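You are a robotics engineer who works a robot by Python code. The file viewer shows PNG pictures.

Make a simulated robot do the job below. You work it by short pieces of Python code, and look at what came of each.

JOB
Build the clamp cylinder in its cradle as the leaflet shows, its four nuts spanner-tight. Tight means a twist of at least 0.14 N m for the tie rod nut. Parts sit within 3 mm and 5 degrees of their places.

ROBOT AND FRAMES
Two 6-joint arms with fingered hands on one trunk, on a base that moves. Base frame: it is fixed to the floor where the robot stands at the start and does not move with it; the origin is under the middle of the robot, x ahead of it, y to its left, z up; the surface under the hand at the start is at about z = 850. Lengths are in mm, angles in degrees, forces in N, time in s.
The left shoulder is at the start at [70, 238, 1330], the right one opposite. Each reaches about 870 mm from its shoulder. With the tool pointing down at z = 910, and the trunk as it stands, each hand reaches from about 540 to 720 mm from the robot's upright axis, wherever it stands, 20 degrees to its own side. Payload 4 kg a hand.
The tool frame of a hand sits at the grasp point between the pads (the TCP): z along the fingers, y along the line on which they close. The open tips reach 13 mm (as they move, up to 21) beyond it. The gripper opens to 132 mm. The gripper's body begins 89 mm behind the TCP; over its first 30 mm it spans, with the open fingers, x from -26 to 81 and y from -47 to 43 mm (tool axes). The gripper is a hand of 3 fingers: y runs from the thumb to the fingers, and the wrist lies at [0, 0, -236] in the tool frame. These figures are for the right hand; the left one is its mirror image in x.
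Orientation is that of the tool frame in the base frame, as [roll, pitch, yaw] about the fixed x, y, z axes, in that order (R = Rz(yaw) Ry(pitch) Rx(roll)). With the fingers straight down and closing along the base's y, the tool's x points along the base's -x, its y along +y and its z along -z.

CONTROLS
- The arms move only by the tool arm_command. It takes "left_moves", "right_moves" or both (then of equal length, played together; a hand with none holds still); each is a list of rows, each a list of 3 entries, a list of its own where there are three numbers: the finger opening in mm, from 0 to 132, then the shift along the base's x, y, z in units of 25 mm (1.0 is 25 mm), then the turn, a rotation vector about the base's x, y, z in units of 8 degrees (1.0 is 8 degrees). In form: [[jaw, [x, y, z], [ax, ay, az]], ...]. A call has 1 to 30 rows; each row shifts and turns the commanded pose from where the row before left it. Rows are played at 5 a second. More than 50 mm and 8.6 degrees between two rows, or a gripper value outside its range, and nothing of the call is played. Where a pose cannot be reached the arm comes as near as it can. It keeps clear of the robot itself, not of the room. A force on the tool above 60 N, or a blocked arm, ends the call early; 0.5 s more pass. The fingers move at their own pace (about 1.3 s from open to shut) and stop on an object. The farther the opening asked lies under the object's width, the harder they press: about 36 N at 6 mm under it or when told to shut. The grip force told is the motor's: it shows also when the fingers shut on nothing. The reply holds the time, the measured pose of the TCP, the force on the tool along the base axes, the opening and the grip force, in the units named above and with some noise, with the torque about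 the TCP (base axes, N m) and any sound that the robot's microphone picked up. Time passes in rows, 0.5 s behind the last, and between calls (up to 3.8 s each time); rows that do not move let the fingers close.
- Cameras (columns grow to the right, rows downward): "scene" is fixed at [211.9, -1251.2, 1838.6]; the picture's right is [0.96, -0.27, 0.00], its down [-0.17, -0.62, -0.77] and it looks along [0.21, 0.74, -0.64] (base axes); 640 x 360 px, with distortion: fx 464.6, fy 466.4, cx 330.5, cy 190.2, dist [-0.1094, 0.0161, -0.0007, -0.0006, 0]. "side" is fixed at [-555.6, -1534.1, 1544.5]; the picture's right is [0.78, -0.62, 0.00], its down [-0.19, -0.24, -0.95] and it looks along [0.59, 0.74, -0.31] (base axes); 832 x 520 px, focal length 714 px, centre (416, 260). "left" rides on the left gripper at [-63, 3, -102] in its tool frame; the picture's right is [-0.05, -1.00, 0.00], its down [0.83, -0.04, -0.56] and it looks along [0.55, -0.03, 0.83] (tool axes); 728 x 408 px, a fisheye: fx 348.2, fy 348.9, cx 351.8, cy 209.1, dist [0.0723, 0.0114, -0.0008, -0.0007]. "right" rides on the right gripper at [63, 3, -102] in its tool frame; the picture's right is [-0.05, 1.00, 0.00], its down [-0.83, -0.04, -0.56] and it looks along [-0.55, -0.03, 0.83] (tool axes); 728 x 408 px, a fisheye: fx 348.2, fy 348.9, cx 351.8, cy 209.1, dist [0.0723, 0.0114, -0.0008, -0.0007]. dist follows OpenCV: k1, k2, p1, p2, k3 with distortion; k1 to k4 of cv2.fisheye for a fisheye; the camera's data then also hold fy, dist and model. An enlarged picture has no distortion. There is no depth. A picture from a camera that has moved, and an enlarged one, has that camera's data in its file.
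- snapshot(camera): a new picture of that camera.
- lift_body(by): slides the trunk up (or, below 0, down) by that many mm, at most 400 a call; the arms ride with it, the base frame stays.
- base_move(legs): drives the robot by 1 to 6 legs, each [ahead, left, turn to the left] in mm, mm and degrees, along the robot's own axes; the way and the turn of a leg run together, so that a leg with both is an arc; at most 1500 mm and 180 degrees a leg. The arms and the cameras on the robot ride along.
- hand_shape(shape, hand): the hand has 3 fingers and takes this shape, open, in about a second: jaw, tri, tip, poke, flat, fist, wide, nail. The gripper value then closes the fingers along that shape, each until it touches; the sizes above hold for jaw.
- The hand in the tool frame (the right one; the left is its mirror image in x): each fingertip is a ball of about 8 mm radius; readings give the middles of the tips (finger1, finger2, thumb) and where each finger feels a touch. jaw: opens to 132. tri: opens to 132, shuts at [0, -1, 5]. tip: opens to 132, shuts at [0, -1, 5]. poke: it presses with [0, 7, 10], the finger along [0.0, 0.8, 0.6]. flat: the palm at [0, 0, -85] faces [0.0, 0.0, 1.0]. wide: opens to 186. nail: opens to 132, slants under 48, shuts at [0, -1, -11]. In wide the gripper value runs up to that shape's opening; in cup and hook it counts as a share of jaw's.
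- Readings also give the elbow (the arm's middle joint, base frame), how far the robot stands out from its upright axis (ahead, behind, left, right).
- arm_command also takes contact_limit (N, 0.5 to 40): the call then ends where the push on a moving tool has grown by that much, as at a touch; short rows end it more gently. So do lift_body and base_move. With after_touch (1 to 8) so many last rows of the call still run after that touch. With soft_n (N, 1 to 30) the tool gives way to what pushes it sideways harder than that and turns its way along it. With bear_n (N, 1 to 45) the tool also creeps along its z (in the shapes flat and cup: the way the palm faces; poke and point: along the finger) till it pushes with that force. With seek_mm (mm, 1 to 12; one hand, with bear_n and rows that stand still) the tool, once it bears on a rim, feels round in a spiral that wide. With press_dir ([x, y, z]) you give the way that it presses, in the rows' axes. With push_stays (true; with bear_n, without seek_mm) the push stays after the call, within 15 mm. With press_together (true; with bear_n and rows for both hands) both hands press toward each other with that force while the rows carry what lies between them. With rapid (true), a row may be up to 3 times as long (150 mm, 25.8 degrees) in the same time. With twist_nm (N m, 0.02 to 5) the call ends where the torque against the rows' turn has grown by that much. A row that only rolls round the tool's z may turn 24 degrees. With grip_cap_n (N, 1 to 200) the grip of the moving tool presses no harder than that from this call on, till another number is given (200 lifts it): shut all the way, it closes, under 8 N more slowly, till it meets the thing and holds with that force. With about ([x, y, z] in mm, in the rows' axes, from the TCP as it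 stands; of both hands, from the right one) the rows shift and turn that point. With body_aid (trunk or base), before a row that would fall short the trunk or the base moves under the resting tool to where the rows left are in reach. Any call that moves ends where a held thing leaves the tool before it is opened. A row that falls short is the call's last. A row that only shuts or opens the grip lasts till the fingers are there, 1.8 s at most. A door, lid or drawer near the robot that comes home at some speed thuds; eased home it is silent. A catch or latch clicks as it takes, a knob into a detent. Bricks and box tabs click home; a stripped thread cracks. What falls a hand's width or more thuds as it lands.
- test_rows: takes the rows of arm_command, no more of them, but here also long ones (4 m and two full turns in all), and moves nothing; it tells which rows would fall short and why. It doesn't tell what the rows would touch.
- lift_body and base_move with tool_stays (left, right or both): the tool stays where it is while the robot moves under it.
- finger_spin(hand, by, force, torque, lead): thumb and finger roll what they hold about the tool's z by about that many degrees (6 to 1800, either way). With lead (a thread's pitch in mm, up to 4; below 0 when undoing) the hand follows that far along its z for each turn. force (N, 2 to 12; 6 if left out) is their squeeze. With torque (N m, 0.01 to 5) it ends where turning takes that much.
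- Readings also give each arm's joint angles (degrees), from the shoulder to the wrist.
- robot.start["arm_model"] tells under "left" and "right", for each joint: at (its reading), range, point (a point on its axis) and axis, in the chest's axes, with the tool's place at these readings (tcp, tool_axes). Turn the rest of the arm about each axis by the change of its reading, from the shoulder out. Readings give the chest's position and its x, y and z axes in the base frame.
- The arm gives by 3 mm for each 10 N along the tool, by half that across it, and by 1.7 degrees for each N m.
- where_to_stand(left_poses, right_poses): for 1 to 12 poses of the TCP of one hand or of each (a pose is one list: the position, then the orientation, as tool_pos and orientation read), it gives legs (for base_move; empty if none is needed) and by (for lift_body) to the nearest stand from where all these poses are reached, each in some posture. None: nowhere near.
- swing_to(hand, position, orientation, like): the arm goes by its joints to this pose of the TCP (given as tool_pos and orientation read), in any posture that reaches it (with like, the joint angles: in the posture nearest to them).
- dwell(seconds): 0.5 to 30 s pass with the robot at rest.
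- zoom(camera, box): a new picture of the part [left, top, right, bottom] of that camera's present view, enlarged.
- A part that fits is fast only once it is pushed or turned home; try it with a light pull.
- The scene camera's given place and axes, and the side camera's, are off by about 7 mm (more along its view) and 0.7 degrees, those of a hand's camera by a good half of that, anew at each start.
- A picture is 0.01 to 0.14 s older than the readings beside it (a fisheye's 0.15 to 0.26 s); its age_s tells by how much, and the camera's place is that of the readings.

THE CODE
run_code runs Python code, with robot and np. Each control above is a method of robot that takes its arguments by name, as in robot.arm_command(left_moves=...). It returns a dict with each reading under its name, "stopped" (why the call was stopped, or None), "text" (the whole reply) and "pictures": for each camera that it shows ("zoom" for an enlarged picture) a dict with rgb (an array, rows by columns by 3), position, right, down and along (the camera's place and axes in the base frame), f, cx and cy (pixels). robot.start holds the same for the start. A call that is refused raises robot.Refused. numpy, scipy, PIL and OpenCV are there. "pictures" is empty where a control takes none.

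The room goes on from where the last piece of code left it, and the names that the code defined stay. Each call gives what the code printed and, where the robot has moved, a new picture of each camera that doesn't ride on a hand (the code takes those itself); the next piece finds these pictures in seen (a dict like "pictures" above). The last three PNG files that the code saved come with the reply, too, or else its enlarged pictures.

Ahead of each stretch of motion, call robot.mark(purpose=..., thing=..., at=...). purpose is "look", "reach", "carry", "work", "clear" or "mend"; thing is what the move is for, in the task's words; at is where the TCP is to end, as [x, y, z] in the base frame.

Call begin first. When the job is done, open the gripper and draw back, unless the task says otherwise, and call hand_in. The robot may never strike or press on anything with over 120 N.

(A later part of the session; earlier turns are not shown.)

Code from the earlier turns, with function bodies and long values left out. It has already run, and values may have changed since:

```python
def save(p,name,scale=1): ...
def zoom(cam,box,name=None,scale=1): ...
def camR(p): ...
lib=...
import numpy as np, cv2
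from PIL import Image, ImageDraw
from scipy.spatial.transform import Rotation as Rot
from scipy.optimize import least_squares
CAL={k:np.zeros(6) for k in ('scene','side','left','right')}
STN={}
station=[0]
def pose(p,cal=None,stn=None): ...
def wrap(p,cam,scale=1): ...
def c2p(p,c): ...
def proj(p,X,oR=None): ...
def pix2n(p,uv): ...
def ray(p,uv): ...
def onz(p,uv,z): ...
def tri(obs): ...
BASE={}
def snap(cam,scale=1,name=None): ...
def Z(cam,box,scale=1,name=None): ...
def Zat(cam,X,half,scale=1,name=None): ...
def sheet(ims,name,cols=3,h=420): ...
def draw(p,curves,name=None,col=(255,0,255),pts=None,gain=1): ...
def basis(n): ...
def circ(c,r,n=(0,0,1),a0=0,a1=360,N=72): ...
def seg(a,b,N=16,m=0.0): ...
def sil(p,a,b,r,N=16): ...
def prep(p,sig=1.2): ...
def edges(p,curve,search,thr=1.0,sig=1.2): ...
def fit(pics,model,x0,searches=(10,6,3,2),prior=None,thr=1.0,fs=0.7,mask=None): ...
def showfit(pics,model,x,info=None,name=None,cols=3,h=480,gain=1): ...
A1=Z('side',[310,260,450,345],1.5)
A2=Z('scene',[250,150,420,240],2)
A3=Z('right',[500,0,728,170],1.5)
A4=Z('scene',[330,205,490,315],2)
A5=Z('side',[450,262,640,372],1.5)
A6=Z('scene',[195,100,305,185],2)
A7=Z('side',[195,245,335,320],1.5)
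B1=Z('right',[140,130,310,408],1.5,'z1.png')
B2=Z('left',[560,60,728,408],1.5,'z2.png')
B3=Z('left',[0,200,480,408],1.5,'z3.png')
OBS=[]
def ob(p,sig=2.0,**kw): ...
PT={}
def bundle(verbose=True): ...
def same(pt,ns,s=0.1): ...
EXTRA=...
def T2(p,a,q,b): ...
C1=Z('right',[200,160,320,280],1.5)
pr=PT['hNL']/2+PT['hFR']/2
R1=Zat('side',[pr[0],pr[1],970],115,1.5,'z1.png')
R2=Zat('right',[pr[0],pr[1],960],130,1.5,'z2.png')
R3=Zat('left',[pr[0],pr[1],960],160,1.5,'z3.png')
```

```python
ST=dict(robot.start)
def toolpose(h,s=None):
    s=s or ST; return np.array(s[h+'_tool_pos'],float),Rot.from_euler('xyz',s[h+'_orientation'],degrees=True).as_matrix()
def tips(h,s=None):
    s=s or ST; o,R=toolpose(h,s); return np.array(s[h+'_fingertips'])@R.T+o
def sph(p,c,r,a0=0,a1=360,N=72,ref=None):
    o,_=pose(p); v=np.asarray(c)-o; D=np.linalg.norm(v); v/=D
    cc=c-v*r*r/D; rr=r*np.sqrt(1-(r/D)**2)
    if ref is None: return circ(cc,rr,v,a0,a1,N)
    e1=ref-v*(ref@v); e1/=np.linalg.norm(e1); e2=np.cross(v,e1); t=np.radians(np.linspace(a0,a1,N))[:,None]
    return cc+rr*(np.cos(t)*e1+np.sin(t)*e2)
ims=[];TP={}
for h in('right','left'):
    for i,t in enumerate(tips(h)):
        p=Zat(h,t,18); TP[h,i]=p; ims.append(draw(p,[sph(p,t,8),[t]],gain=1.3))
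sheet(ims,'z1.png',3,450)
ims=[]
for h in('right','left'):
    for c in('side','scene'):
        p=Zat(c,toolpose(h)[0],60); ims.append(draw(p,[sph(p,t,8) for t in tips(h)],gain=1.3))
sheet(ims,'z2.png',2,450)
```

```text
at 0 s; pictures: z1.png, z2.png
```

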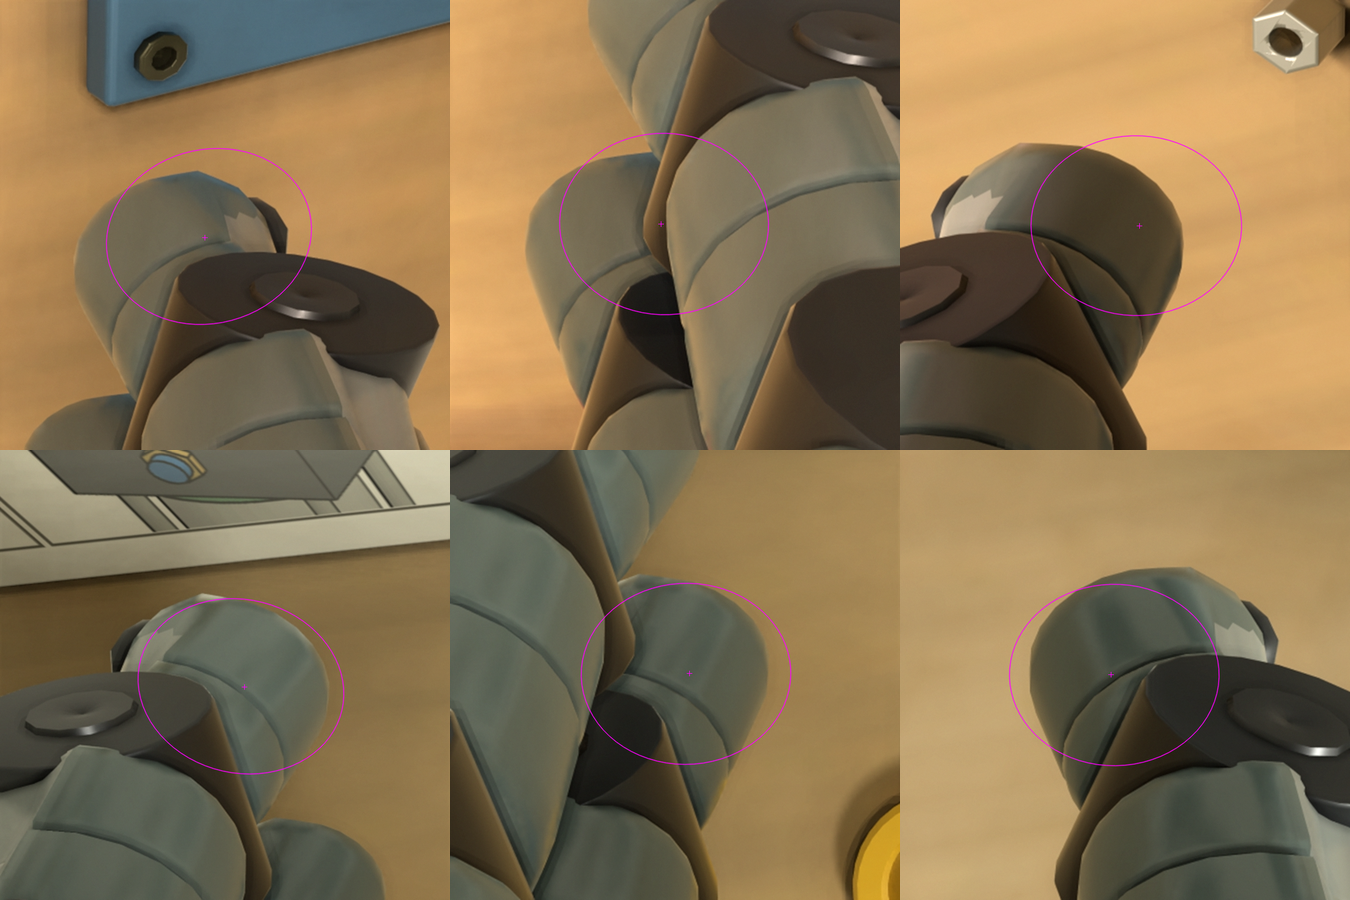

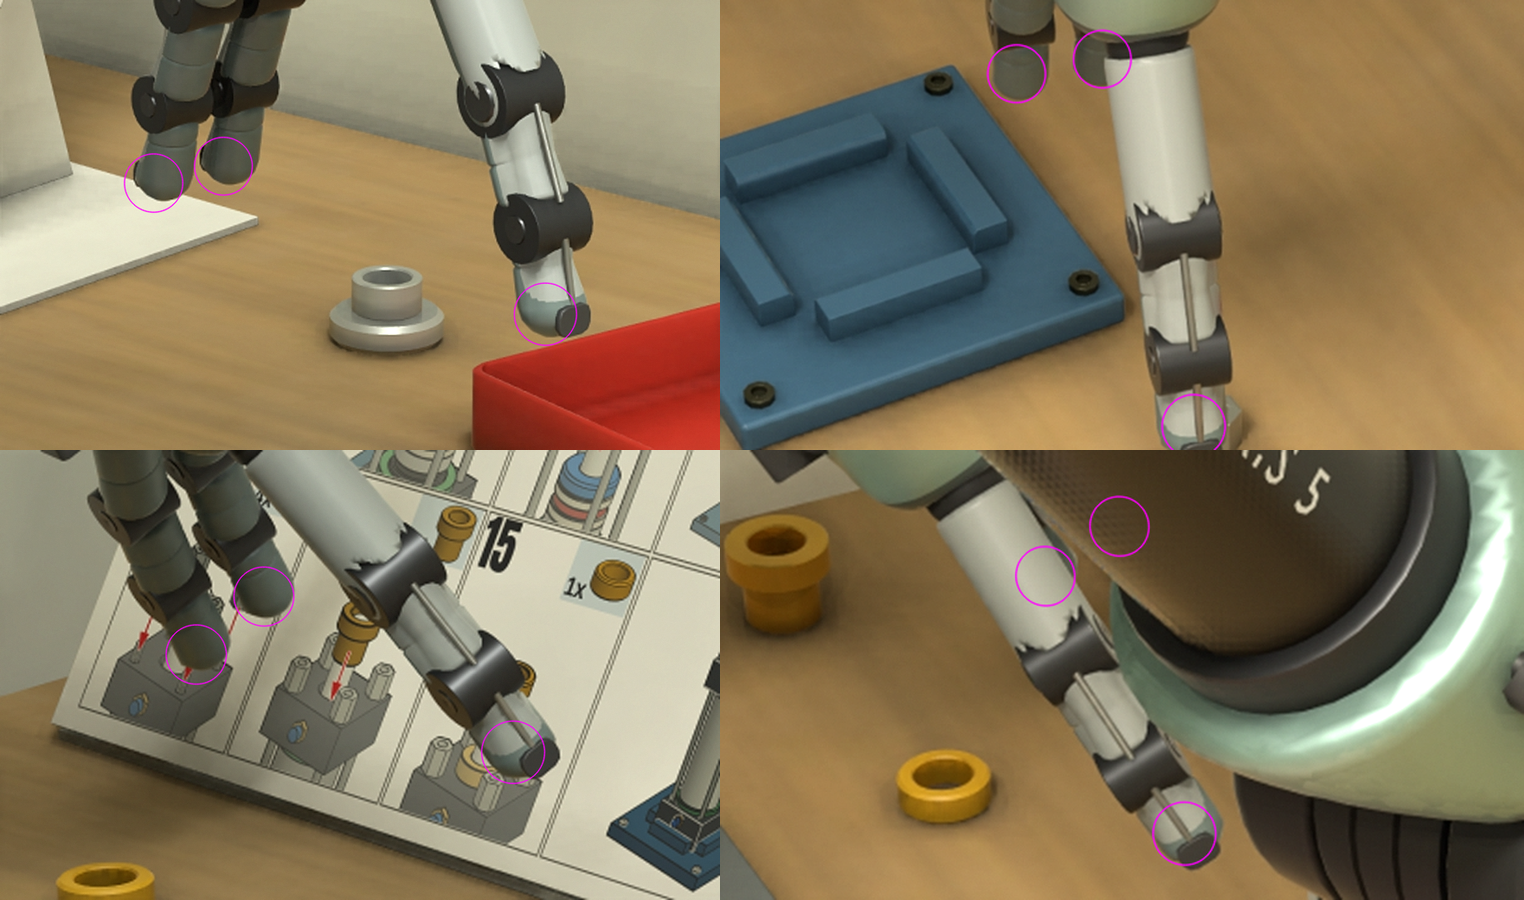

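```python
FIX={}
def addfix(p,name,uv,X,sig,sx=0.3):
    FIX[name]=(np.array(X,float),sx); PT[name]=np.array(X,float); OBS.append((p,name,np.array(uv,float),sig*1.414)); OBS.append((p,name,np.array(uv,float),sig*1.414))
k=728/450
for h,offs in(('right',[(-45,16),(-47,14),(-45,8)]),('left',[(2,-9),(-5,-13),(2,-18)])):
    for i,t in enumerate(tips(h)):
        p=TP[h,i]; addfix(p,f'{h}tip{i}',proj(p,t)[0]+k*np.array(offs[i]),t,14)
EXTRA.append(lambda pt:np.concatenate([(pt[n]-X)/s for n,(X,s) in FIX.items()]))
EXTRA.append(lambda pt:(pt['cNR'][2]-13.6-850)/2.5)
bundle()
```

```text
scene [-1.9  -1.38 -3.46  0.03 -0.15 -0.5 ] +- [2.96 2.68 4.41 0.11 0.11 0.16]
side [-1.63  0.53  2.97  0.07 -0.02 -0.16] +- [3.17 3.3  5.23 0.11 0.1  0.13]
left [ 2.38 -0.9  -2.59 -0.06  0.2  -0.18] +- [0.83 0.73 0.8  0.22 0.2  0.14]
right [ 6.9  -3.31 -0.37 -0.   -0.02 -0.01] +- [0.7  0.63 0.77 0.17 0.15 0.15]
brown [291.66 307.72 875.45] +- [1.09 1.04 1.33] [('sc', 0.9), ('si', 1.9), ('le', 2.0)]
bush [367.68 418.99 878.36] +- [0.93 1.9  1.65] [('sc', 1.1), ('si', 1.3), ('le', 1.2)]
cFL [406.96 -95.56 868.39] +- [0.72 0.94 0.97] [('si', 0.7), ('sc', 0.8), ('ri', 0.2), ('le', 0.9)]
cFR [ 430.76 -202.99  868.4 ] +- [0.81 0.85 0.97] [('si', 0.9), ('sc', 0.6), ('ri', 0.8)]
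cNL [ 299.87 -119.45  868.41] +- [0.72 0.94 0.98] [('si', 0.3), ('sc', 0.7), ('ri', 0.2), ('le', 0.7)]
cNR [ 323.84 -226.78  868.39] +- [0.69 0.77 0.97] [('si', 0.4), ('sc', 1.1), ('ri', 0.6)]
hFR [470.47 -14.95 860.61] +- [1.09 1.48 0.99] [('si', 0.6), ('ri', 0.4)]
hNL [428.07  36.7  860.61] +- [0.77 0.89 0.98] [('si', 0.8), ('le', 0.7)]
hNR [441.15 -21.87 860.61] +- [1.01 1.41 0.99] [('si', 0.3), ('ri', 0.2)]
kFL [ 778.05 -595.22  885.55] +- [2.03 1.46 1.47] [('sc', 0.3), ('si', 0.3), ('ri', 0.5)]
kFR [ 753.53 -630.44  885.56] +- [1.96 1.52 1.47] [('sc', 0.3), ('si', 0.3), ('ri', 0.1)]
kNL [ 742.74 -570.58  885.56] +- [1.88 1.37 1.47] [('sc', 0.2), ('si', 0.3), ('ri', 0.7)]
kNR [ 718.18 -605.87  885.56] +- [1.81 1.43 1.47] [('sc', 0.4), ('si', 0.5), ('ri', 0.3)]
lefttip0 [451.6  310.48 930.1 ] +- [0.29 0.29 0.3 ] [('le', 6.7), ('le', 6.7)]
lefttip1 [430.29 310.67 917.71] +- [0.29 0.29 0.3 ] [('le', 7.1), ('le', 7.1)]
lefttip2 [439.85 161.63 925.28] +- [0.29 0.3  0.3 ] [('le', 6.2), ('le', 6.2)]
nB [ 463.25 -505.16  868.03] +- [1.01 1.03 1.25] [('sc', 0.5), ('si', 0.8), ('ri', 0.3)]
nC [ 672.08 -656.24  868.03] +- [1.99 1.64 1.25] [('sc', 0.6), ('si', 0.5)]
red [320.03  83.42 872.57] +- [1.   1.94 1.48] [('sc', 0.2), ('sc', 0.3), ('si', 0.3)]
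righttip0 [ 397.74 -287.44 1025.15] +- [0.29 0.29 0.29] [('ri', 7.6), ('ri', 7.6)]
righttip1 [ 422.21 -287.24 1024.99] +- [0.29 0.29 0.29] [('ri', 5.5), ('ri', 5.5)]
righttip2 [ 410.16 -436.89 1025.85] +- [0.29 0.3  0.3 ] [('ri', 4.0), ('ri', 4.0)]
slv [671.01 -54.64 876.35] +- [1.88 2.44 1.73] [('si', 0.2), ('sc', 0.3)]
spig [ 534.9  -457.04  885.73] +- [1.19 0.93 1.27] [('sc', 1.7), ('si', 1.7), ('ri', 1.4)]
tFL [ 561.94 -441.9  1024.63] +- [1.21 0.79 0.9 ] [('sc', 0.9), ('si', 0.4), ('ri', 0.9)]
tFR [ 549.62 -483.26 1024.63] +- [1.19 0.9  0.9 ] [('sc', 1.2), ('si', 0.5), ('ri', 0.3)]
tNL [ 520.9  -429.8  1024.65] +- [1.06 0.73 0.9 ] [('sc', 1.1), ('si', 1.0), ('ri', 1.1)]
tNR [ 508.59 -470.97 1024.64] +- [1.04 0.84 0.9 ] [('sc', 0.5), ('si', 0.4), ('ri', 0.6)]
tube [ 819.79 -511.23  952.87] +- [2.65 2.08 1.95] [('sc', 0.3), ('si', 0.3)]
yr [395.72 307.13 862.68] +- [0.84 1.06 1.45] [('sc', 0.3), ('si', 0.2), ('le', 0.3)]
at 0 s; pictures: none, as the robot has not moved
```

```python
lib2=r'''
def nrm(a,b): 
    return Rot.from_rotvec(np.radians([a,b,0])).apply([0,0,1.])
def facing(p,c,n):
    o,_=pose(p); e1,e2,_=basis(n); v=o-c; return np.degrees(np.arctan2(v@e2,v@e1))
def ringmodel(x,p):
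    c=x[:3]; n=nrm(x[3],x[4]); Ro,Ri,t=x[5:8]   # c = centre of the top face
    a=facing(p,c,n)
    return [circ(c,Ro,n,N=60),circ(c,Ri,n,N=36),circ(c-n*t,Ro,n,a-75,a+75,24)]
'''
exec(lib2); open('lib.py','a').write(lib2)
init={'blk':((457,374),(401,416),(0,0),15,7,4),'g1':((497,484),(557,487),(0,0),25,19,4),'g2':((580,571),(748,535),(0,0),25,19,4),'red':((720,521),(898,470),(0,0),17,7.5,5),
'w1':((586,354),(564,377),(0,-35),17.5,7.5,4),'blue':((661,411),(722,402),(-25,-20),17,7.5,6),'w2':((447,284),(306,347),(-25,10),17.5,7.5,4),'brown':((585,246),(476,291),(0,0),17.5,7.5,5)}
RP={};ims=[]
for n,(a,b,t,Ro,Ri,th) in init.items():
    X,e=tri([(A6,a),(A7,b)]); print(n,X,e)
    RP[n]=[Zat('scene',X,30,1),Zat('side',X,30,1)]
    init[n]=np.r_[X,t,Ro,Ri,th]
    for p in RP[n]:
        uv=proj(p,X)[0].astype(int); 
def crop(im,p,X,half):
    uv=proj(p,X)[0]; o,_=pose(p); h=int(half*p['f']/np.linalg.norm(np.asarray(X)-o)); 
    return Image.fromarray(im).crop((int(uv[0]-h),int(uv[1]-h),int(uv[0]+h),int(uv[1]+h)))
for n in init:
    for p in RP[n]: ims.append(crop(draw(p,ringmodel(init[n],p),gain=1.4),p,init[n][:3],30))
sheet(ims,'z1.png',4,340)
```

```text
blk [224.34 223.53 871.64] [0.25 0.25]
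g1 [232.44 134.09 872.56] [0.25 0.25]
g2 [258.98  64.41 871.83] [0.28 0.28]
red [319.96  83.33 872.63] [0.11 0.11]
w1 [281.26 226.24 870.98] [0.1 0.1]
blue [307.24 170.68 872.6 ] [0.02 0.02]
w2 [226.94 296.57 873.24] [0.32 0.32]
brown [291.58 308.53 875.54] [0.1 0.1]
at 0 s; pictures: z1.png
```

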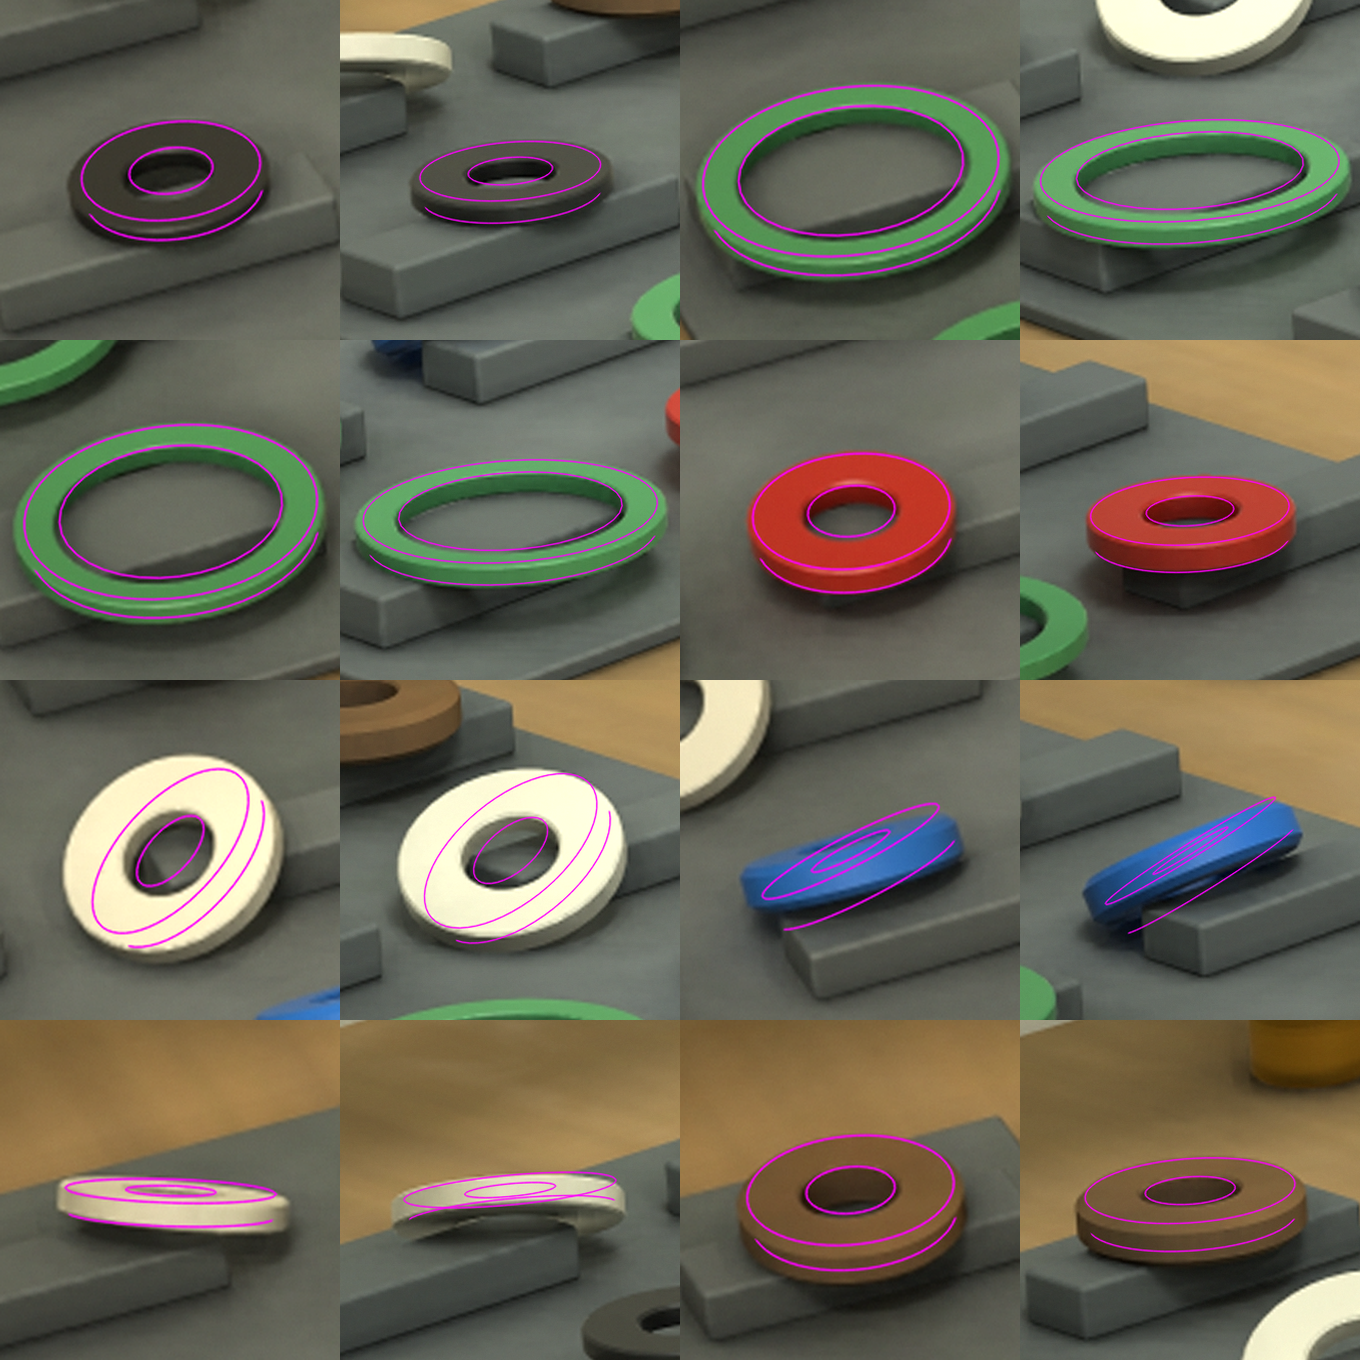

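```python
init['w1'][3:8]=[20,-20,18.5,8,4]; init['blue'][3:8]=[-28,-12,18.5,8,7]; init['w2'][3:8]=[-30,12,18.5,8,4]
init['blk'][5:8]=[16.5,8,3]; init['g1'][5:8]=[26,20,3]; init['g2'][5:8]=[26,20,3]; init['red'][5:8]=[17.5,8,5]
for n in('w1','blue'): RP[n].append(Z('left',[0,200,480,408],1.5))
RF={};ims=[]
for n in init:
    x,inf=fit(RP[n],ringmodel,init[n],searches=(8,6,4,3,2),prior=[3,3,3,10,10,1.5,1,1.5]); RF[n]=x
    print(n,x,round(inf['med'],2),inf['n'],'normal',nrm(x[3],x[4]))
    for p in RP[n]: ims.append(crop(draw(p,ringmodel(x,p),gain=1.4),p,x[:3],30))
sheet(ims,'z1.png',5,300)
```

```text
blk [223.75 222.01 871.53   0.73  -0.23  16.76   7.28   3.19] 0.34 240 normal [-0.   -0.01  1.  ]
g1 [232.69 134.21 871.67   0.25  -0.04  26.45  19.55   3.26] 0.28 248 normal [-0. -0.  1.]
g2 [258.56  63.56 871.65   0.25  -0.11  26.46  19.56   3.24] 0.29 248 normal [-0. -0.  1.]
red [319.84  82.92 872.51   0.55  -0.16  17.83   8.12   4.11] 0.24 247 normal [-0.   -0.01  1.  ]
w1 [280.91 225.73 870.82  21.76 -19.72  19.2    8.28   3.99] 0.28 331 normal [-0.33 -0.36  0.87]
blue [305.55 171.7  873.07 -30.2   -9.91  18.58   8.4    8.03] 0.65 267 normal [-0.16  0.5   0.85]
w2 [227.66 298.33 872.51 -26.7   13.32  17.61  15.09   5.45] 0.46 174 normal [0.22 0.45 0.87]
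brown [291.44 308.18 875.41  -1.59   0.77  18.65   8.34   6.77] 0.37 201 normal [0.01 0.03 1.  ]
at 0 s; pictures: z1.png
```

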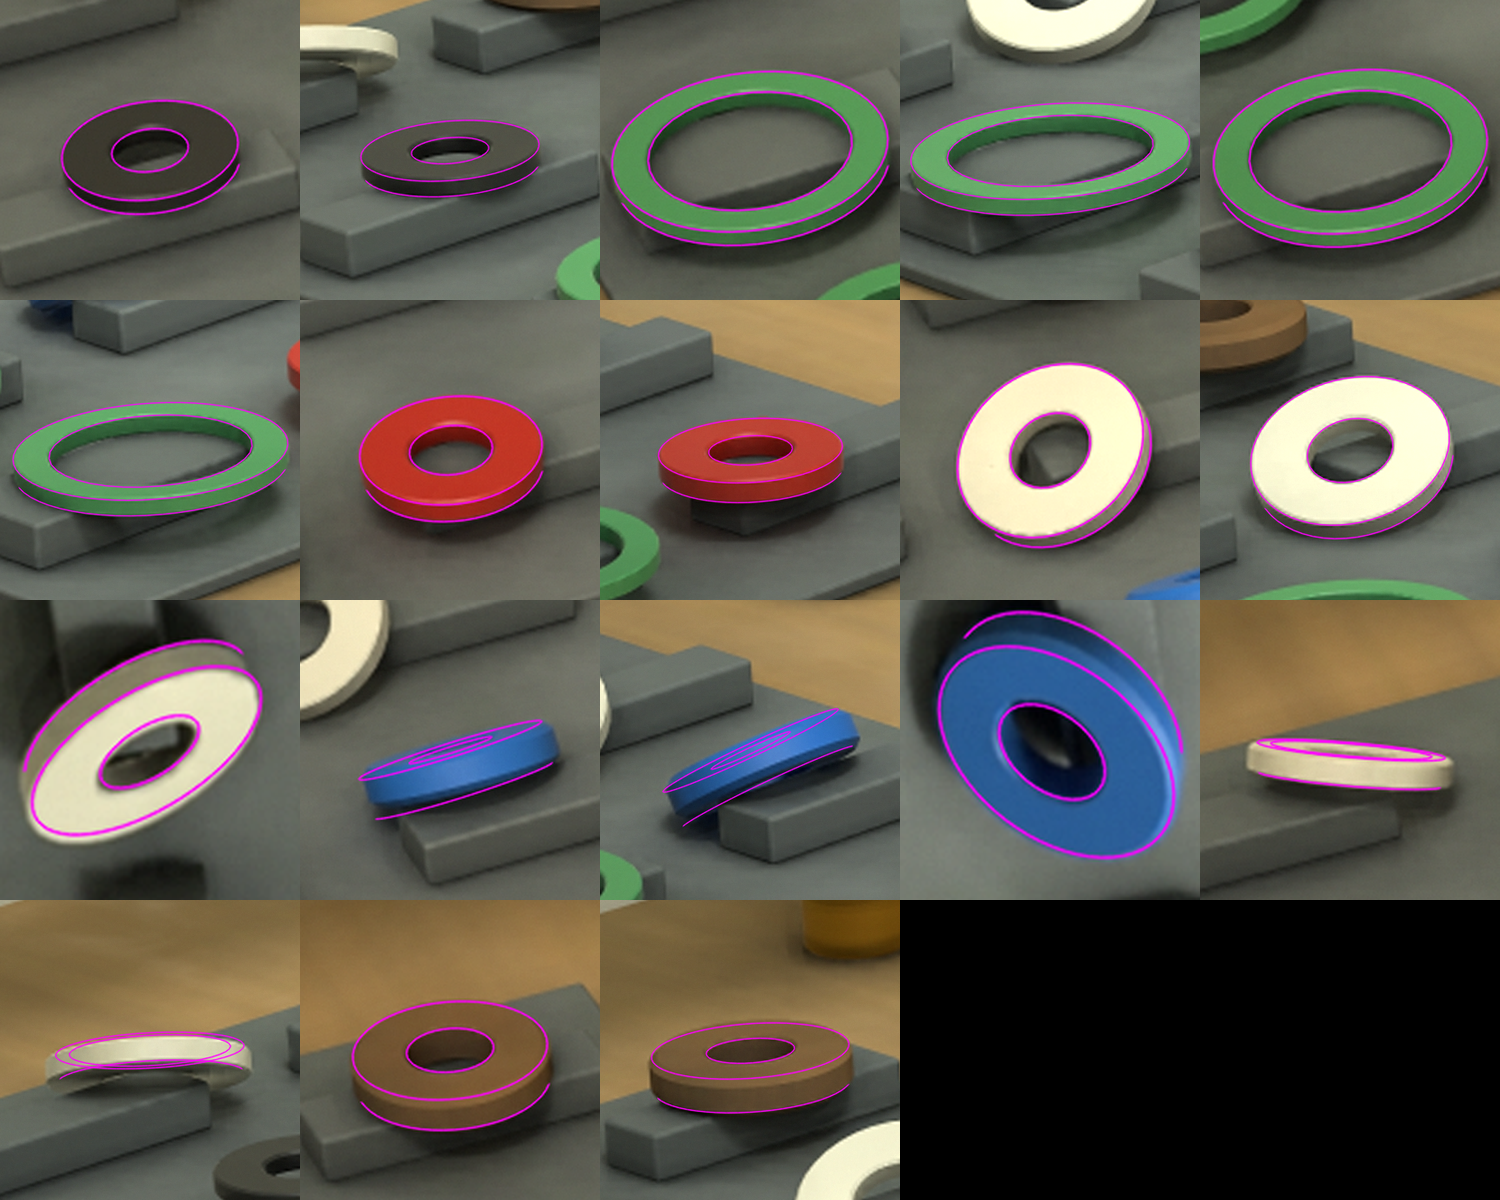

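```python
def V(*a): return np.array(a,float)
def cylcurves(p,xy,z0,z1,r,top=True,bot=True,N=16):
    a=V(xy[0],xy[1],z0); b=V(xy[0],xy[1],z1); f=facing(p,a,(0,0,1)); m=min(0.8,(z1-z0)*0.15)
    c=sil(p,a+V(0,0,m),b-V(0,0,m),r,N)
    if top: c.append(circ(b,r,N=48))
    if bot: c.append(circ(a,r,a0=f-70,a1=f+70,N=20))
    return c
ims=[]
def run(name,pics,model,x0,prior,X,half,searches=(10,6,4,3,2)):
    x,inf=fit(pics,model,x0,searches=searches,prior=prior); print(name,x,round(inf['med'],2),inf['n'])
    for p in pics: ims.append(crop(draw(p,model(x,p),gain=1.3),p,X,half))
    return x
# rod: x,y,r,rf,zf0,zf1
def rodm(x,p): return sil(p,V(x[0],x[1],x[5]+3),V(x[0],x[1],1020),x[2],40)+cylcurves(p,x,x[4],x[5],x[3],N=4)
rod=run('rod',[R1,R2,R3],rodm,[449.3,10.9,7.5,19,879,886],[3,3,1,2,3,3],V(449,11,900),50)
print('rod top',[ (lambda o,d:o+d*((rod[:2]-o[:2])@d[:2])/(d[:2]@d[:2]))(*ray(R1,(619,146)))])
X=PT['tube']; P=[Zat('scene',X-V(0,0,45),70),Zat('side',X-V(0,0,45),70)]
def tubem(x,p): return cylcurves(p,x,x[2],x[3],x[4])+[circ(V(x[0],x[1],x[3]),x[5],N=48)]
tube=run('tube',P,tubem,[X[0],X[1],855,953,23,20],[3,3,3,3,2,2],X-V(0,0,45),65)
X=PT['slv']; P=[Zat('scene',X,30),Zat('side',X,30)]
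def slvm(x,p): return cylcurves(p,x,x[2],x[3],x[4],N=4)+cylcurves(p,x,x[3],x[5],x[6],N=8)+[circ(V(x[0],x[1],x[5]),x[7],N=36)]
slv=run('slv',P,slvm,[X[0],X[1],855,863,19,876,11.5,8],[3,3,2,3,2,2,2,1],X-V(0,0,10),30)
X=PT['bush']; P=[Zat('scene',X,30),Zat('side',X,30)]
def bushm(x,p): return cylcurves(p,x,x[2],x[3]-5,x[4],top=False,N=6)+cylcurves(p,x,x[3],x[5],x[6],N=8)+[circ(V(x[0],x[1],x[5]),x[7],N=36)]
bush=run('bush',P,bushm,[X[0],X[1],855,871,11,878.5,15,8],[3,3,2,3,2,2,2,1],X-V(0,0,10),30)
X=PT['yr']; P=[Zat('scene',X,30),Zat('side',X,30),Zat('left',X,30)]
def yrm(x,p): return cylcurves(p,x,x[2],x[3],x[4],N=4)+[circ(V(x[0],x[1],x[3]),x[5],N=36)]
yr=run('yr',P,yrm,[X[0],X[1],855,862.5,13,8],[3,3,2,2,2,1],X-V(0,0,4),25)
sheet(ims,'z1.png',4,370)
```

```text
rod [449.9   11.14   7.99  19.29 880.96 888.05] 0.65 343
rod top [array([ 449.92,   11.12, 1043.82])]
tube [ 820.05 -511.13  853.6   952.67   23.38   19.84] 0.52 283
slv [671.56 -53.88 855.78 861.75  19.29 875.22  11.93   8.2 ] 0.32 353
bush [367.03 416.9  854.27 870.26  10.6  878.5   14.81   8.11] 0.42 306
yr [395.4  307.36 854.81 861.82  13.03   8.32] 0.47 308
at 0 s; pictures: z1.png
```

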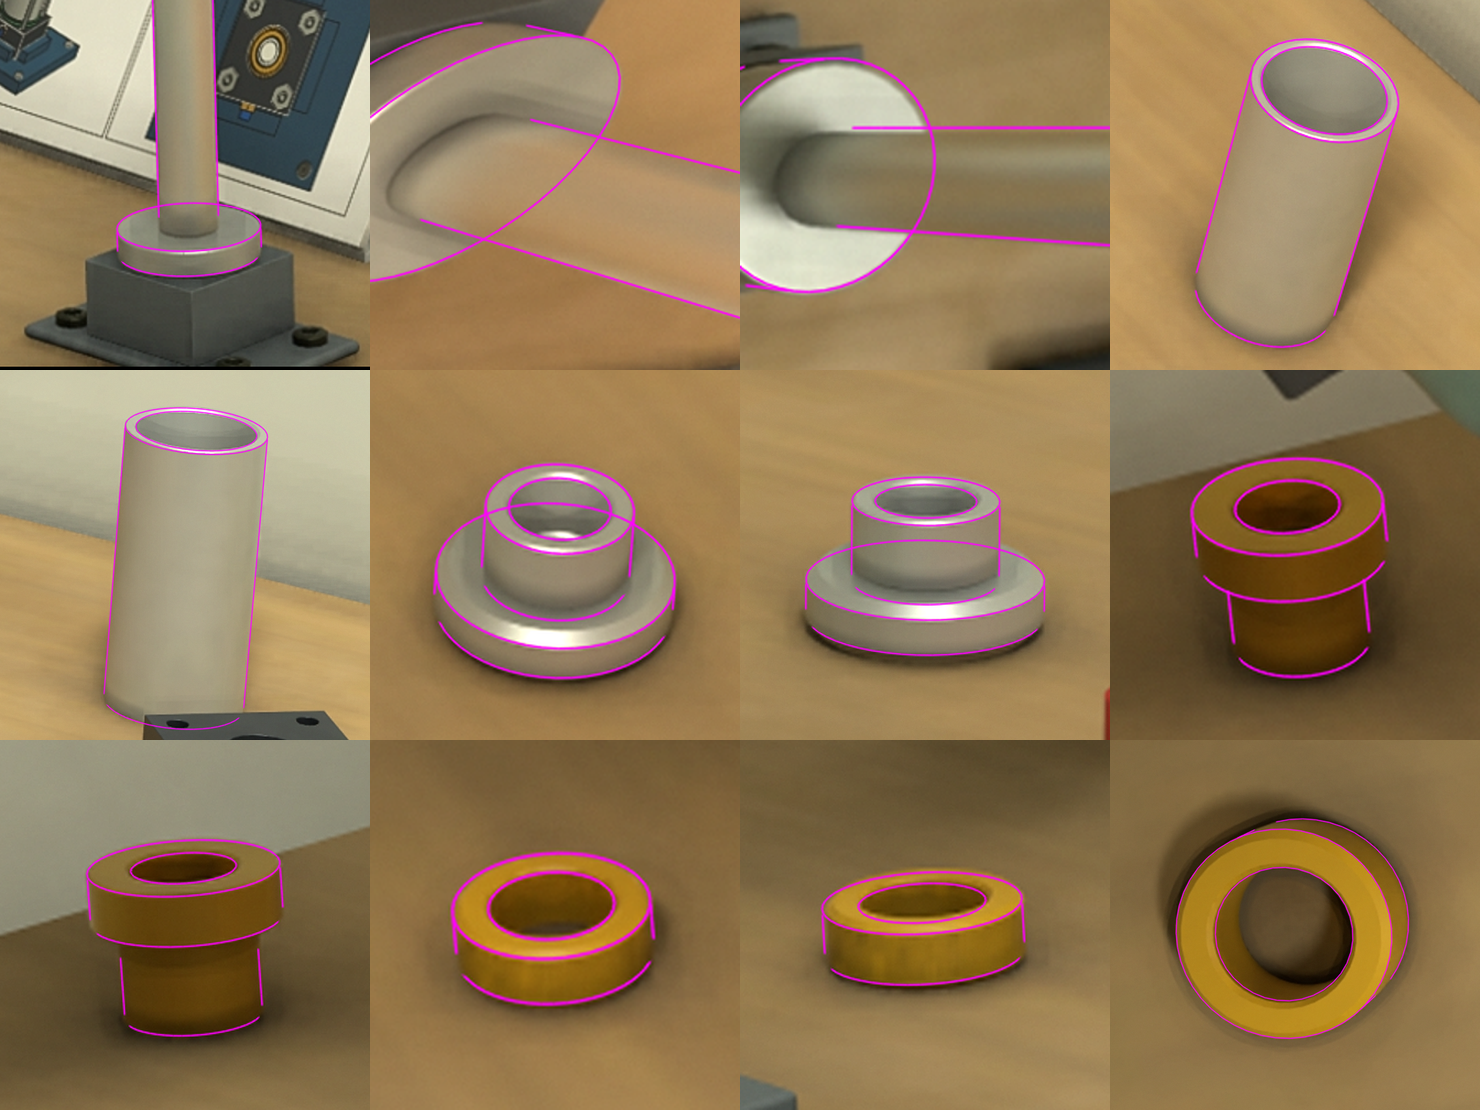

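```python
lib3=r'''
def rx(a): a=np.radians(a); c,s=np.cos(a),np.sin(a); return np.array([[1,0,0],[0,c,-s],[0,s,c]])
def ry(a): a=np.radians(a); c,s=np.cos(a),np.sin(a); return np.array([[c,0,s],[0,1,0],[-s,0,c]])
def rz(a): a=np.radians(a); c,s=np.cos(a),np.sin(a); return np.array([[c,-s,0],[s,c,0],[0,0,1]])
def V(*a): return np.array(a,float)
AM=robot.start['arm_model']
def fk(h,q):
    m=AM[h]; R=np.eye(3); t=np.zeros(3); pts=[]
    for i in range(7):
        p=np.array(m['point'][i]); pts.append(R@p+t)
        if i==2: continue
        a=np.array(m['axis'][i]); Ri=Rot.from_rotvec(a/np.linalg.norm(a)*np.radians(q[i]-m['at'][i])).as_matrix()
        t=t+R@(p-Ri@p); R=R@Ri
    return R@np.array(m['tcp'])+t,R@np.array(m['tool_axes']).T,pts
'''
exec(lib3); open('lib.py','a').write(lib3)
for h in('left','right'):
    p,R,pts=fk(h,[0]*7); print(h,p,'\n',R,'\n',np.array(pts))
    for i in(0,1,3,4,5,6):
        q=[0]*7;q[i]=10; print(i,Rot.from_matrix(fk(h,q)[1]@R.T).as_rotvec(degrees=True))
SP1=Zat('scene',V(463,-665,857),65,2,'z1.png'); SP2=Zat('side',V(463,-665,857),65,1.5,'z2.png'); SP3=Z('right',[0,80,130,240],1.5,'z3.png')
```

```text
left [  69.05  237.89 -871.99] 
 [[-0.  1.  0.]
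 [ 1.  0. -0.]
 [-0.  0. -1.]] 
 [[  67.6   168.8     0.4 ]
 [  67.59  238.6     0.4 ]
 [  67.83  238.48  -95.72]
 [  98.09  238.34 -320.11]
 [  68.3   238.25 -421.12]
 [  68.66  238.12 -635.68]
 [  68.75  238.01 -690.69]]
0 [  0.   -10.     0.01]
1 [10.    0.    0.02]
3 [  0.   -10.     0.01]
4 [-0.02  0.01 10.  ]
5 [  0.   -10.     0.01]
6 [-0.02  0.01 10.  ]
right [  69.22 -237.47 -871.63] 
 [[ 0.  1.  0.]
 [ 1. -0. -0.]
 [-0.  0. -1.]] 
 [[  67.6  -167.      0.7 ]
 [  67.63 -236.8     0.71]
 [  67.88 -236.93  -95.45]
 [  98.12 -237.08 -319.81]
 [  68.44 -237.14 -420.83]
 [  68.75 -237.35 -635.33]
 [  68.9  -237.4  -690.33]]
0 [ -0.   -10.     0.01]
1 [-10.     0.    -0.02]
3 [ -0.   -10.     0.01]
4 [  0.02  -0.01 -10.  ]
5 [ -0.   -10.     0.01]
6 [  0.02  -0.01 -10.  ]
at 0 s; pictures: z1.png, z2.png, z3.png
```

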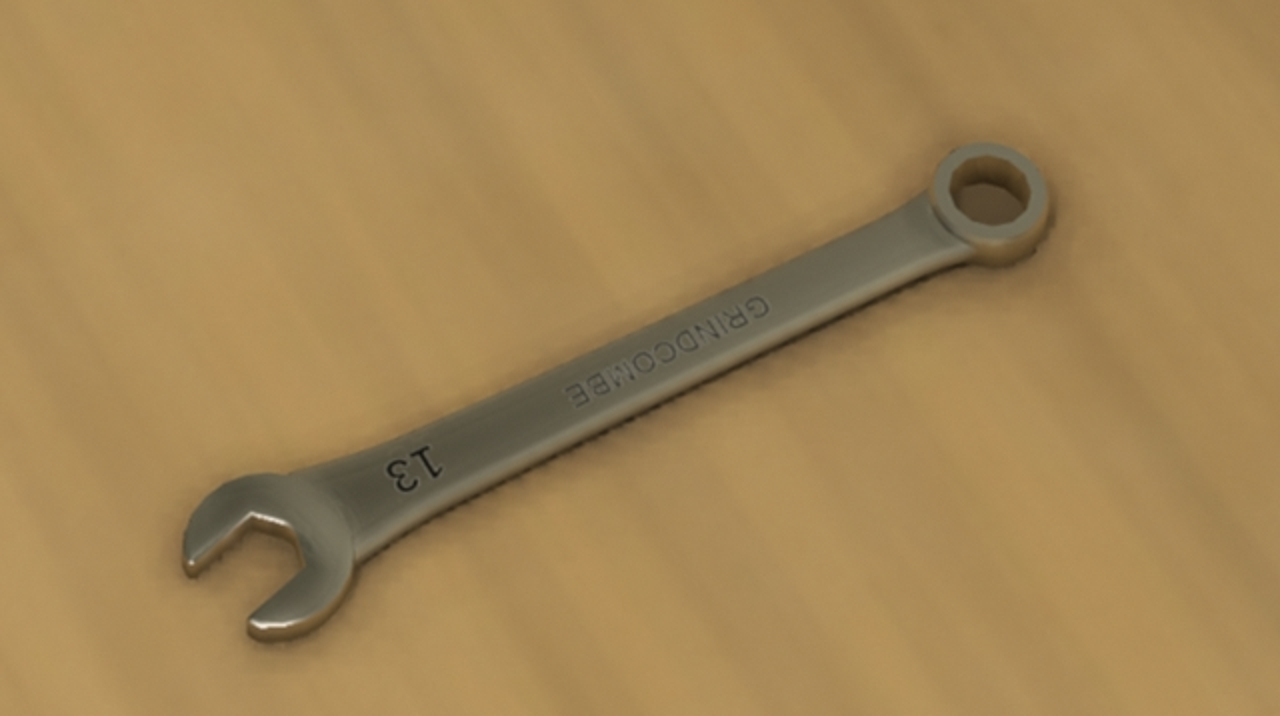

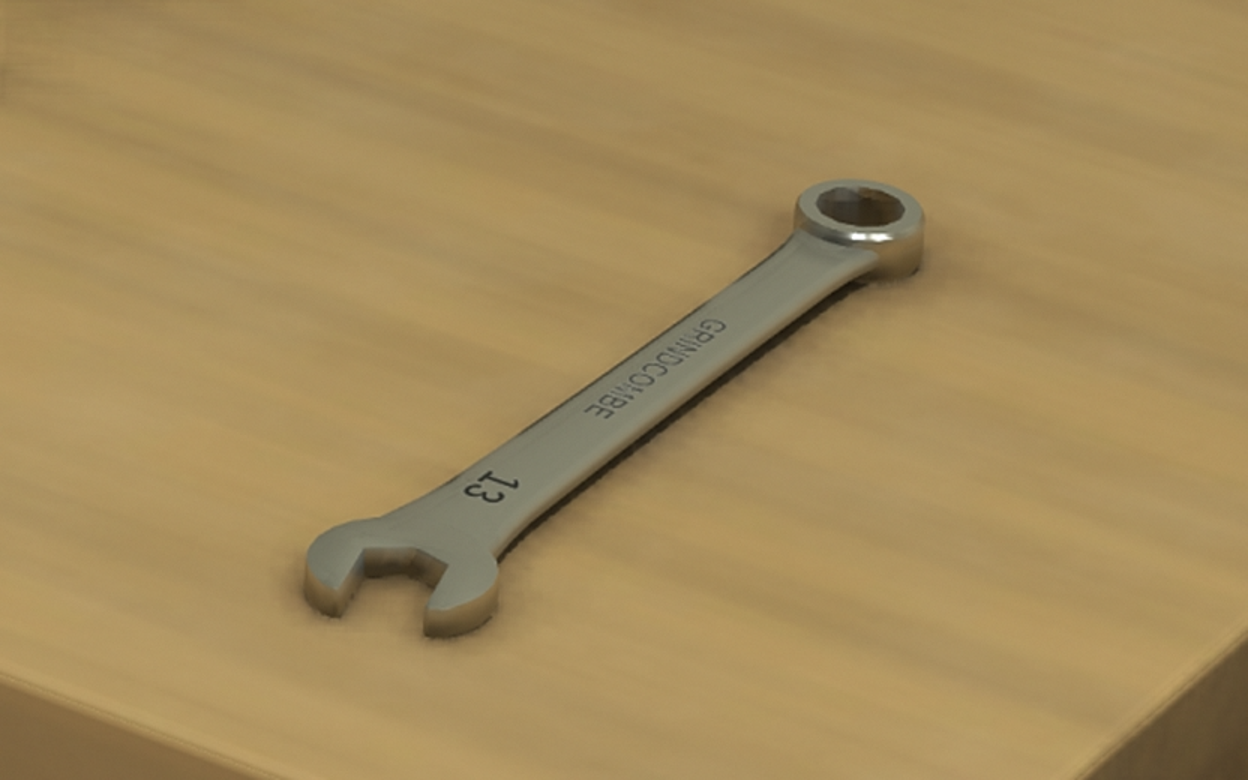

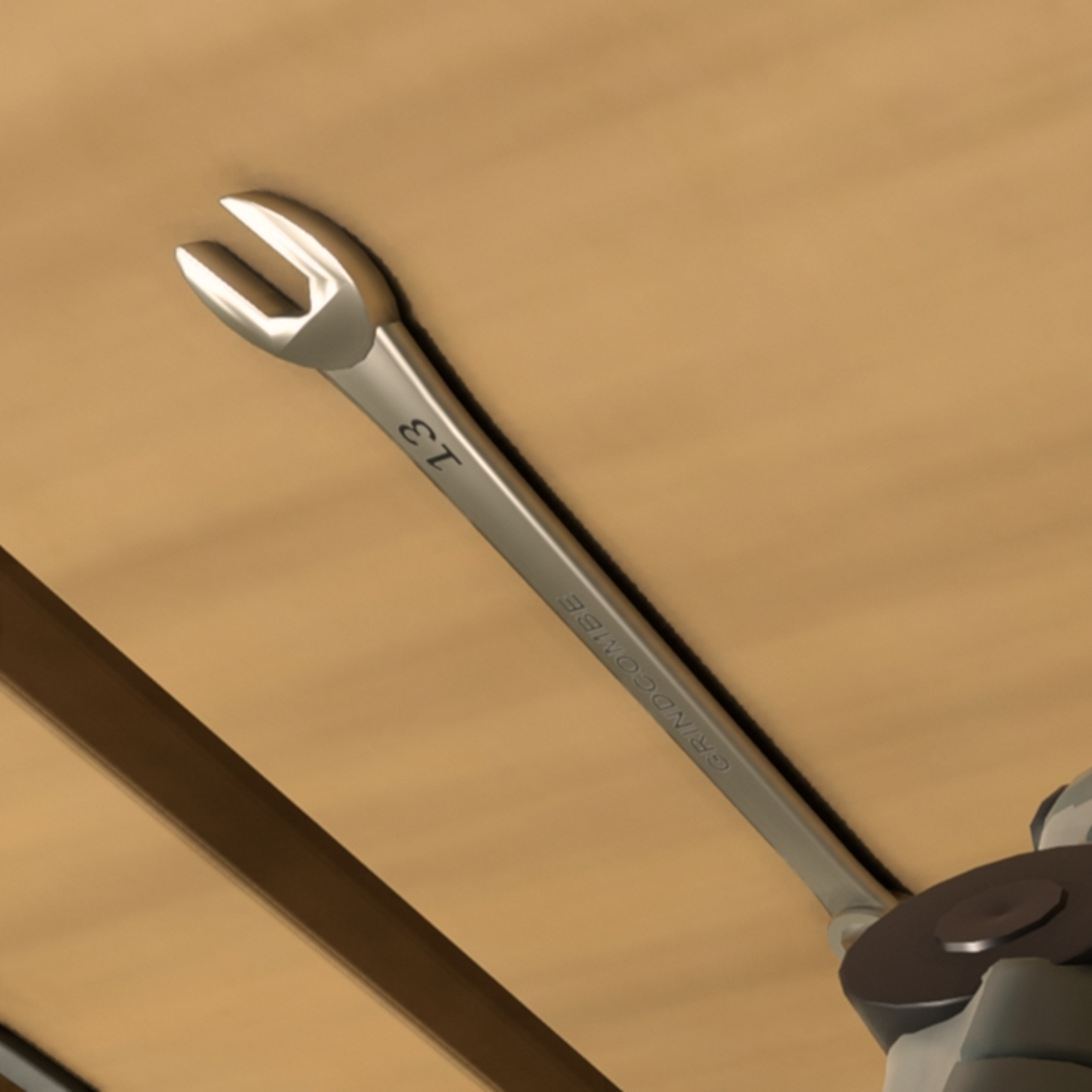

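```python
lib4=r'''
R0T=np.array([[0,1,0],[1,0,0],[0,0,-1.]])
LIM=np.array([[-66,170],[-23,147],[2,144],[-164,164],[-115,115],[-172,172]],float)
def ik(h,p,R,stand):
    "stand=(x,y,heading,chest z); returns list of 6-joint solutions"
    s=1 if h=='left' else -1; Rb=rz(stand[2]); pc=Rb.T@(np.asarray(p,float)-V(stand[0],stand[1],stand[3])); Rc=Rb.T@R
    w=pc-236*Rc[:,2]-V(67.6,s*237.6,0.5); d=np.linalg.norm(w); L1,L2=321.95,316.97
    c=(d*d-L1*L1-L2*L2)/(2*L1*L2)
    if abs(c)>1: return []
    q4=np.degrees(np.arccos(c))+10.76
    a=V(30.5,0,-320.5)+ry(-q4)@V(-29.4,0,-315.6); sn=s*w[1]/(-a[2])
    if abs(sn)>1: return []
    out=[]
    for q2 in(np.degrees(np.arcsin(sn)),180-np.degrees(np.arcsin(sn))):
        b=rx(s*q2)@a; q1=np.degrees(np.arctan2(w[0],-w[2])-np.arctan2(b[0],-b[2])); q1=(q1+128)%360-128
        M=(ry(-q1)@rx(s*q2)@ry(-q4)).T@Rc@R0T.T
        be=np.degrees(np.arccos(np.clip(M[2,2],-1,1))); al=np.degrees(np.arctan2(M[1,2],M[0,2])); ga=np.degrees(np.arctan2(M[2,1],-M[2,0]))
        for A,B,G in((al,be,ga),(al+180,-be,ga+180)):
            out.append(V(q1,q2,q4,(s*A+180)%360-180,-B,(s*G+180)%360-180))
    return out
def margin(q): return float(np.min(np.minimum(q-LIM[:,0],LIM[:,1]-q)))
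def ikdown(h,p,R,stand,flip=False):
    so=ik(h,p,R,stand); return so[1 if flip else 0] if so else None
def qual(q):
    if q is None: return -99
    m=np.minimum(q-LIM[:,0],LIM[:,1]-q); return float(min(m[0],m[1],m[2]-22,m[3],m[4],m[5],(78-q[1]),abs(q[4])-12))
def standnow(s=None):
    s=s or ST; r=s['robot x, y, heading']; return (r[0],r[1],r[2],s['chest position'][2])
RD=np.diag([-1.,1,-1])     # fingers down, closing along y
def down(yaw=0): return rz(yaw)@RD
def eul(R): return [float(v) for v in Rot.from_matrix(R).as_euler('xyz',degrees=True)]
'''
exec(lib4); open('lib.py','a').write(lib4)
for h in('left','right'):
    print(ST[h+'_joint angles'],np.array(ik(h,*toolpose(h),standnow())))
C0=np.mean([PT[k] for k in('cNL','cNR','cFL','cFR')],0); 
uu=(PT['cFL']+PT['cFR']-PT['cNL']-PT['cNR']); TH=np.degrees(np.arctan2(uu[1],uu[0])); vv=(PT['cFL']+PT['cNL']-PT['cFR']-PT['cNR']); print(C0,TH,np.degrees(np.arctan2(vv[1],vv[0]))-90)
def tb(X): return rz(TH).T@(np.asarray(X,float)-V(C0[0],C0[1],0))
def wb(u,v,z): return rz(TH)@V(u,v,z)+V(C0[0],C0[1],0)
# rib top corners in the side zoom
ribs={'w2':[(158,407),(189,417),(343,370)],'blk':[(307,461),(339,471),(493,421)],'g1':[(452,512),(508,531),(661,478)],'g2':[(615,568),(672,589)],'red':[(1037,446),(1003,436)],'blue':[(696,437),(728,446),(873,394),(842,385)],'w1':[(716,345),(685,336)],'brown':[(390,336),(421,345),(566,297)]}
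for k,v in ribs.items(): print(k,[tb(onz(A7,uv,868.3))[:2] for uv in v],'ring',tb(RF[k][:3]),rz(TH).T@nrm(*RF[k][3:5]))
print('mat',[tb(tri([(A7,a),(A6,b)])[0]) for a,b in[((73,424),(292,311)),((709,652),(508,675)),((1133,492),(891,558))]])
print('rib z',tri([(A7,(873,394)),(A6,(773,421))]),tri([(A7,(339,471)),(A6,(391,415))]))
print('leaflet bottom',tb(onz(A1,(519,245),856)),tb(onz(A7,(726,152),858)))
L1=Z('side',[270,160,420,290]); L2=Z('scene',[280,40,370,110],2)
print('leaflet top',tb(tri([(L1,(272,34)),(L2,(487,43))])[0]),tb(tri([(L1,(649,106)),(L2,(982,508))])[0]))
PT['nA']=onz(A1,(955,551),PT['nB'][2]); PT['nD']=onz(A2,(1153,237),PT['nB'][2])
for k in('nA','nB','nC','nD','tube','slv','bush','yr','spig'): print(k,PT[k],tb(PT[k]))
print('tray',[tb(onz(A2,uv,882)) for uv in[(841,299),(1112,259),(1215,441),(925,490)]])
print('edge',tb(onz(BASE['side'],(557,432),855)),tb(onz(BASE['side'],(681,324),855)),tb(onz(A6,(126,232),855)))
print('spanner',tri([(SP1,(989,184)),(SP2,(860,205))]),tri([(SP1,(252,513)),(SP2,(364,548))]))
```

```text
[-11.9, 0.0, 0.0, 130.9, 0.0, -90.3, 90.0] [[ -11.76   -1.04  130.4    -0.89  -90.04   89.33]
 [ -11.76   -1.04  130.4   179.11   90.04  -90.67]
 [ -62.77  181.04  130.4     0.19  -41.77  -89.1 ]
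 [ -62.77  181.04  130.4  -179.81   41.77   90.9 ]]
[-33.5, 137.7, 0.0, 120.9, 113.6, -37.7, -55.7] [[  12.86   42.43  120.3    52.42 -123.78  -65.75]
 [  12.86   42.43  120.3  -127.58  123.78  114.25]
 [ -34.02  137.57  120.3   113.97  -37.68  -56.32]
 [ -34.02  137.57  120.3   -66.03   37.68  123.68]]
[ 365.36 -161.19  868.4 ] 12.55860260906996 12.54179534572809
w2 [array([-91.32, 478.64]), array([-90.81, 463.5 ]), array([-33.06, 462.32])] ring [-34.49 478.47 872.51] [0.31 0.39 0.87]
blk [array([-92.19, 402.73]), array([-91.5 , 388.02]), array([-33.36, 387.48])] ring [-54.9  404.83 871.53] [-0.01 -0.01  1.  ]
g1 [array([-92.16, 333.19]), array([-91.78, 307.58]), array([-33.62, 307.59])] ring [-65.26 317.18 871.67] [-0. -0.  1.]
g2 [array([-91.44, 259.32]), array([-91.93, 233.41])] ring [-55.37 242.59 871.65] [-0. -0.  1.]
red [array([ 57.94, 240.15]), array([ 57.5 , 254.87])] ring [  8.65 248.18 872.51] [-0.   -0.01  1.  ]
blue [array([ -3.04, 327.48]), array([ -2.13, 313.62]), array([ 58.14, 315.01]), array([ 57.65, 328.95])] ring [ 14.   337.93 873.07] [-0.05  0.52  0.85]
w1 [array([ 57.83, 389.36]), array([ 57.34, 403.92])] ring [  1.7  396.03 870.82] [-0.4  -0.28  0.87]
brown [array([ -2.87, 477.48]), array([ -2.12, 462.64]), array([ 58.31, 464.49])] ring [ 29.9  474.22 875.41] [0.02 0.02 1.  ]
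mat [array([-99.86, 512.3 , 857.25]), array([-99.35, 209.64, 857.19]), array([ 69.74, 211.08, 856.86])]
rib z (array([353.64, 158.1 , 868.06]), array([0.62, 0.62])) (array([193.83, 204.6 , 866.78]), array([1.28, 1.28]))
leaflet bottom [196.7  156.42 856.  ] [217.78 571.99 858.  ]
leaflet top [ 369.77  567.96 1117.73] [ 346.45  150.88 1117.79]
nA [ 457.16 -269.25  868.03] [  66.11 -125.43  868.03]
nB [ 463.25 -505.16  868.03] [  20.75 -357.02  868.03]
nC [ 672.08 -656.24  868.03] [ 191.74 -549.89  868.03]
nD [ 777.82 -133.83  868.03] [408.54 -62.98 868.03]
tube [ 819.79 -511.23  952.87] [ 367.45 -440.47  952.87]
slv [671.01 -54.64 876.35] [321.5   37.55 876.35]
bush [367.68 418.99 878.36] [128.42 565.8  878.36]
yr [395.72 307.13 862.68] [131.46 450.52 862.68]
spig [ 534.9  -457.04  885.73] [ 101.16 -325.63  885.73]
tray [array([251.82, -49.96, 882.  ]), array([372.07, -81.41, 882.  ]), array([ 341.66, -201.3 ,  882.  ]), array([ 219.19, -171.1 ,  882.  ])]
edge [-155.25 -626.6   855.  ] [ 485.35 -624.45  855.  ] [-149.2   618.04  855.  ]
spanner (array([ 534.73, -651.9 ,  863.07]), array([0.41, 0.41])) (array([ 388.34, -678.1 ,  859.35]), array([0.13, 0.13]))
at 0 s; pictures: 082_zoom.png, 083_zoom.png
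```

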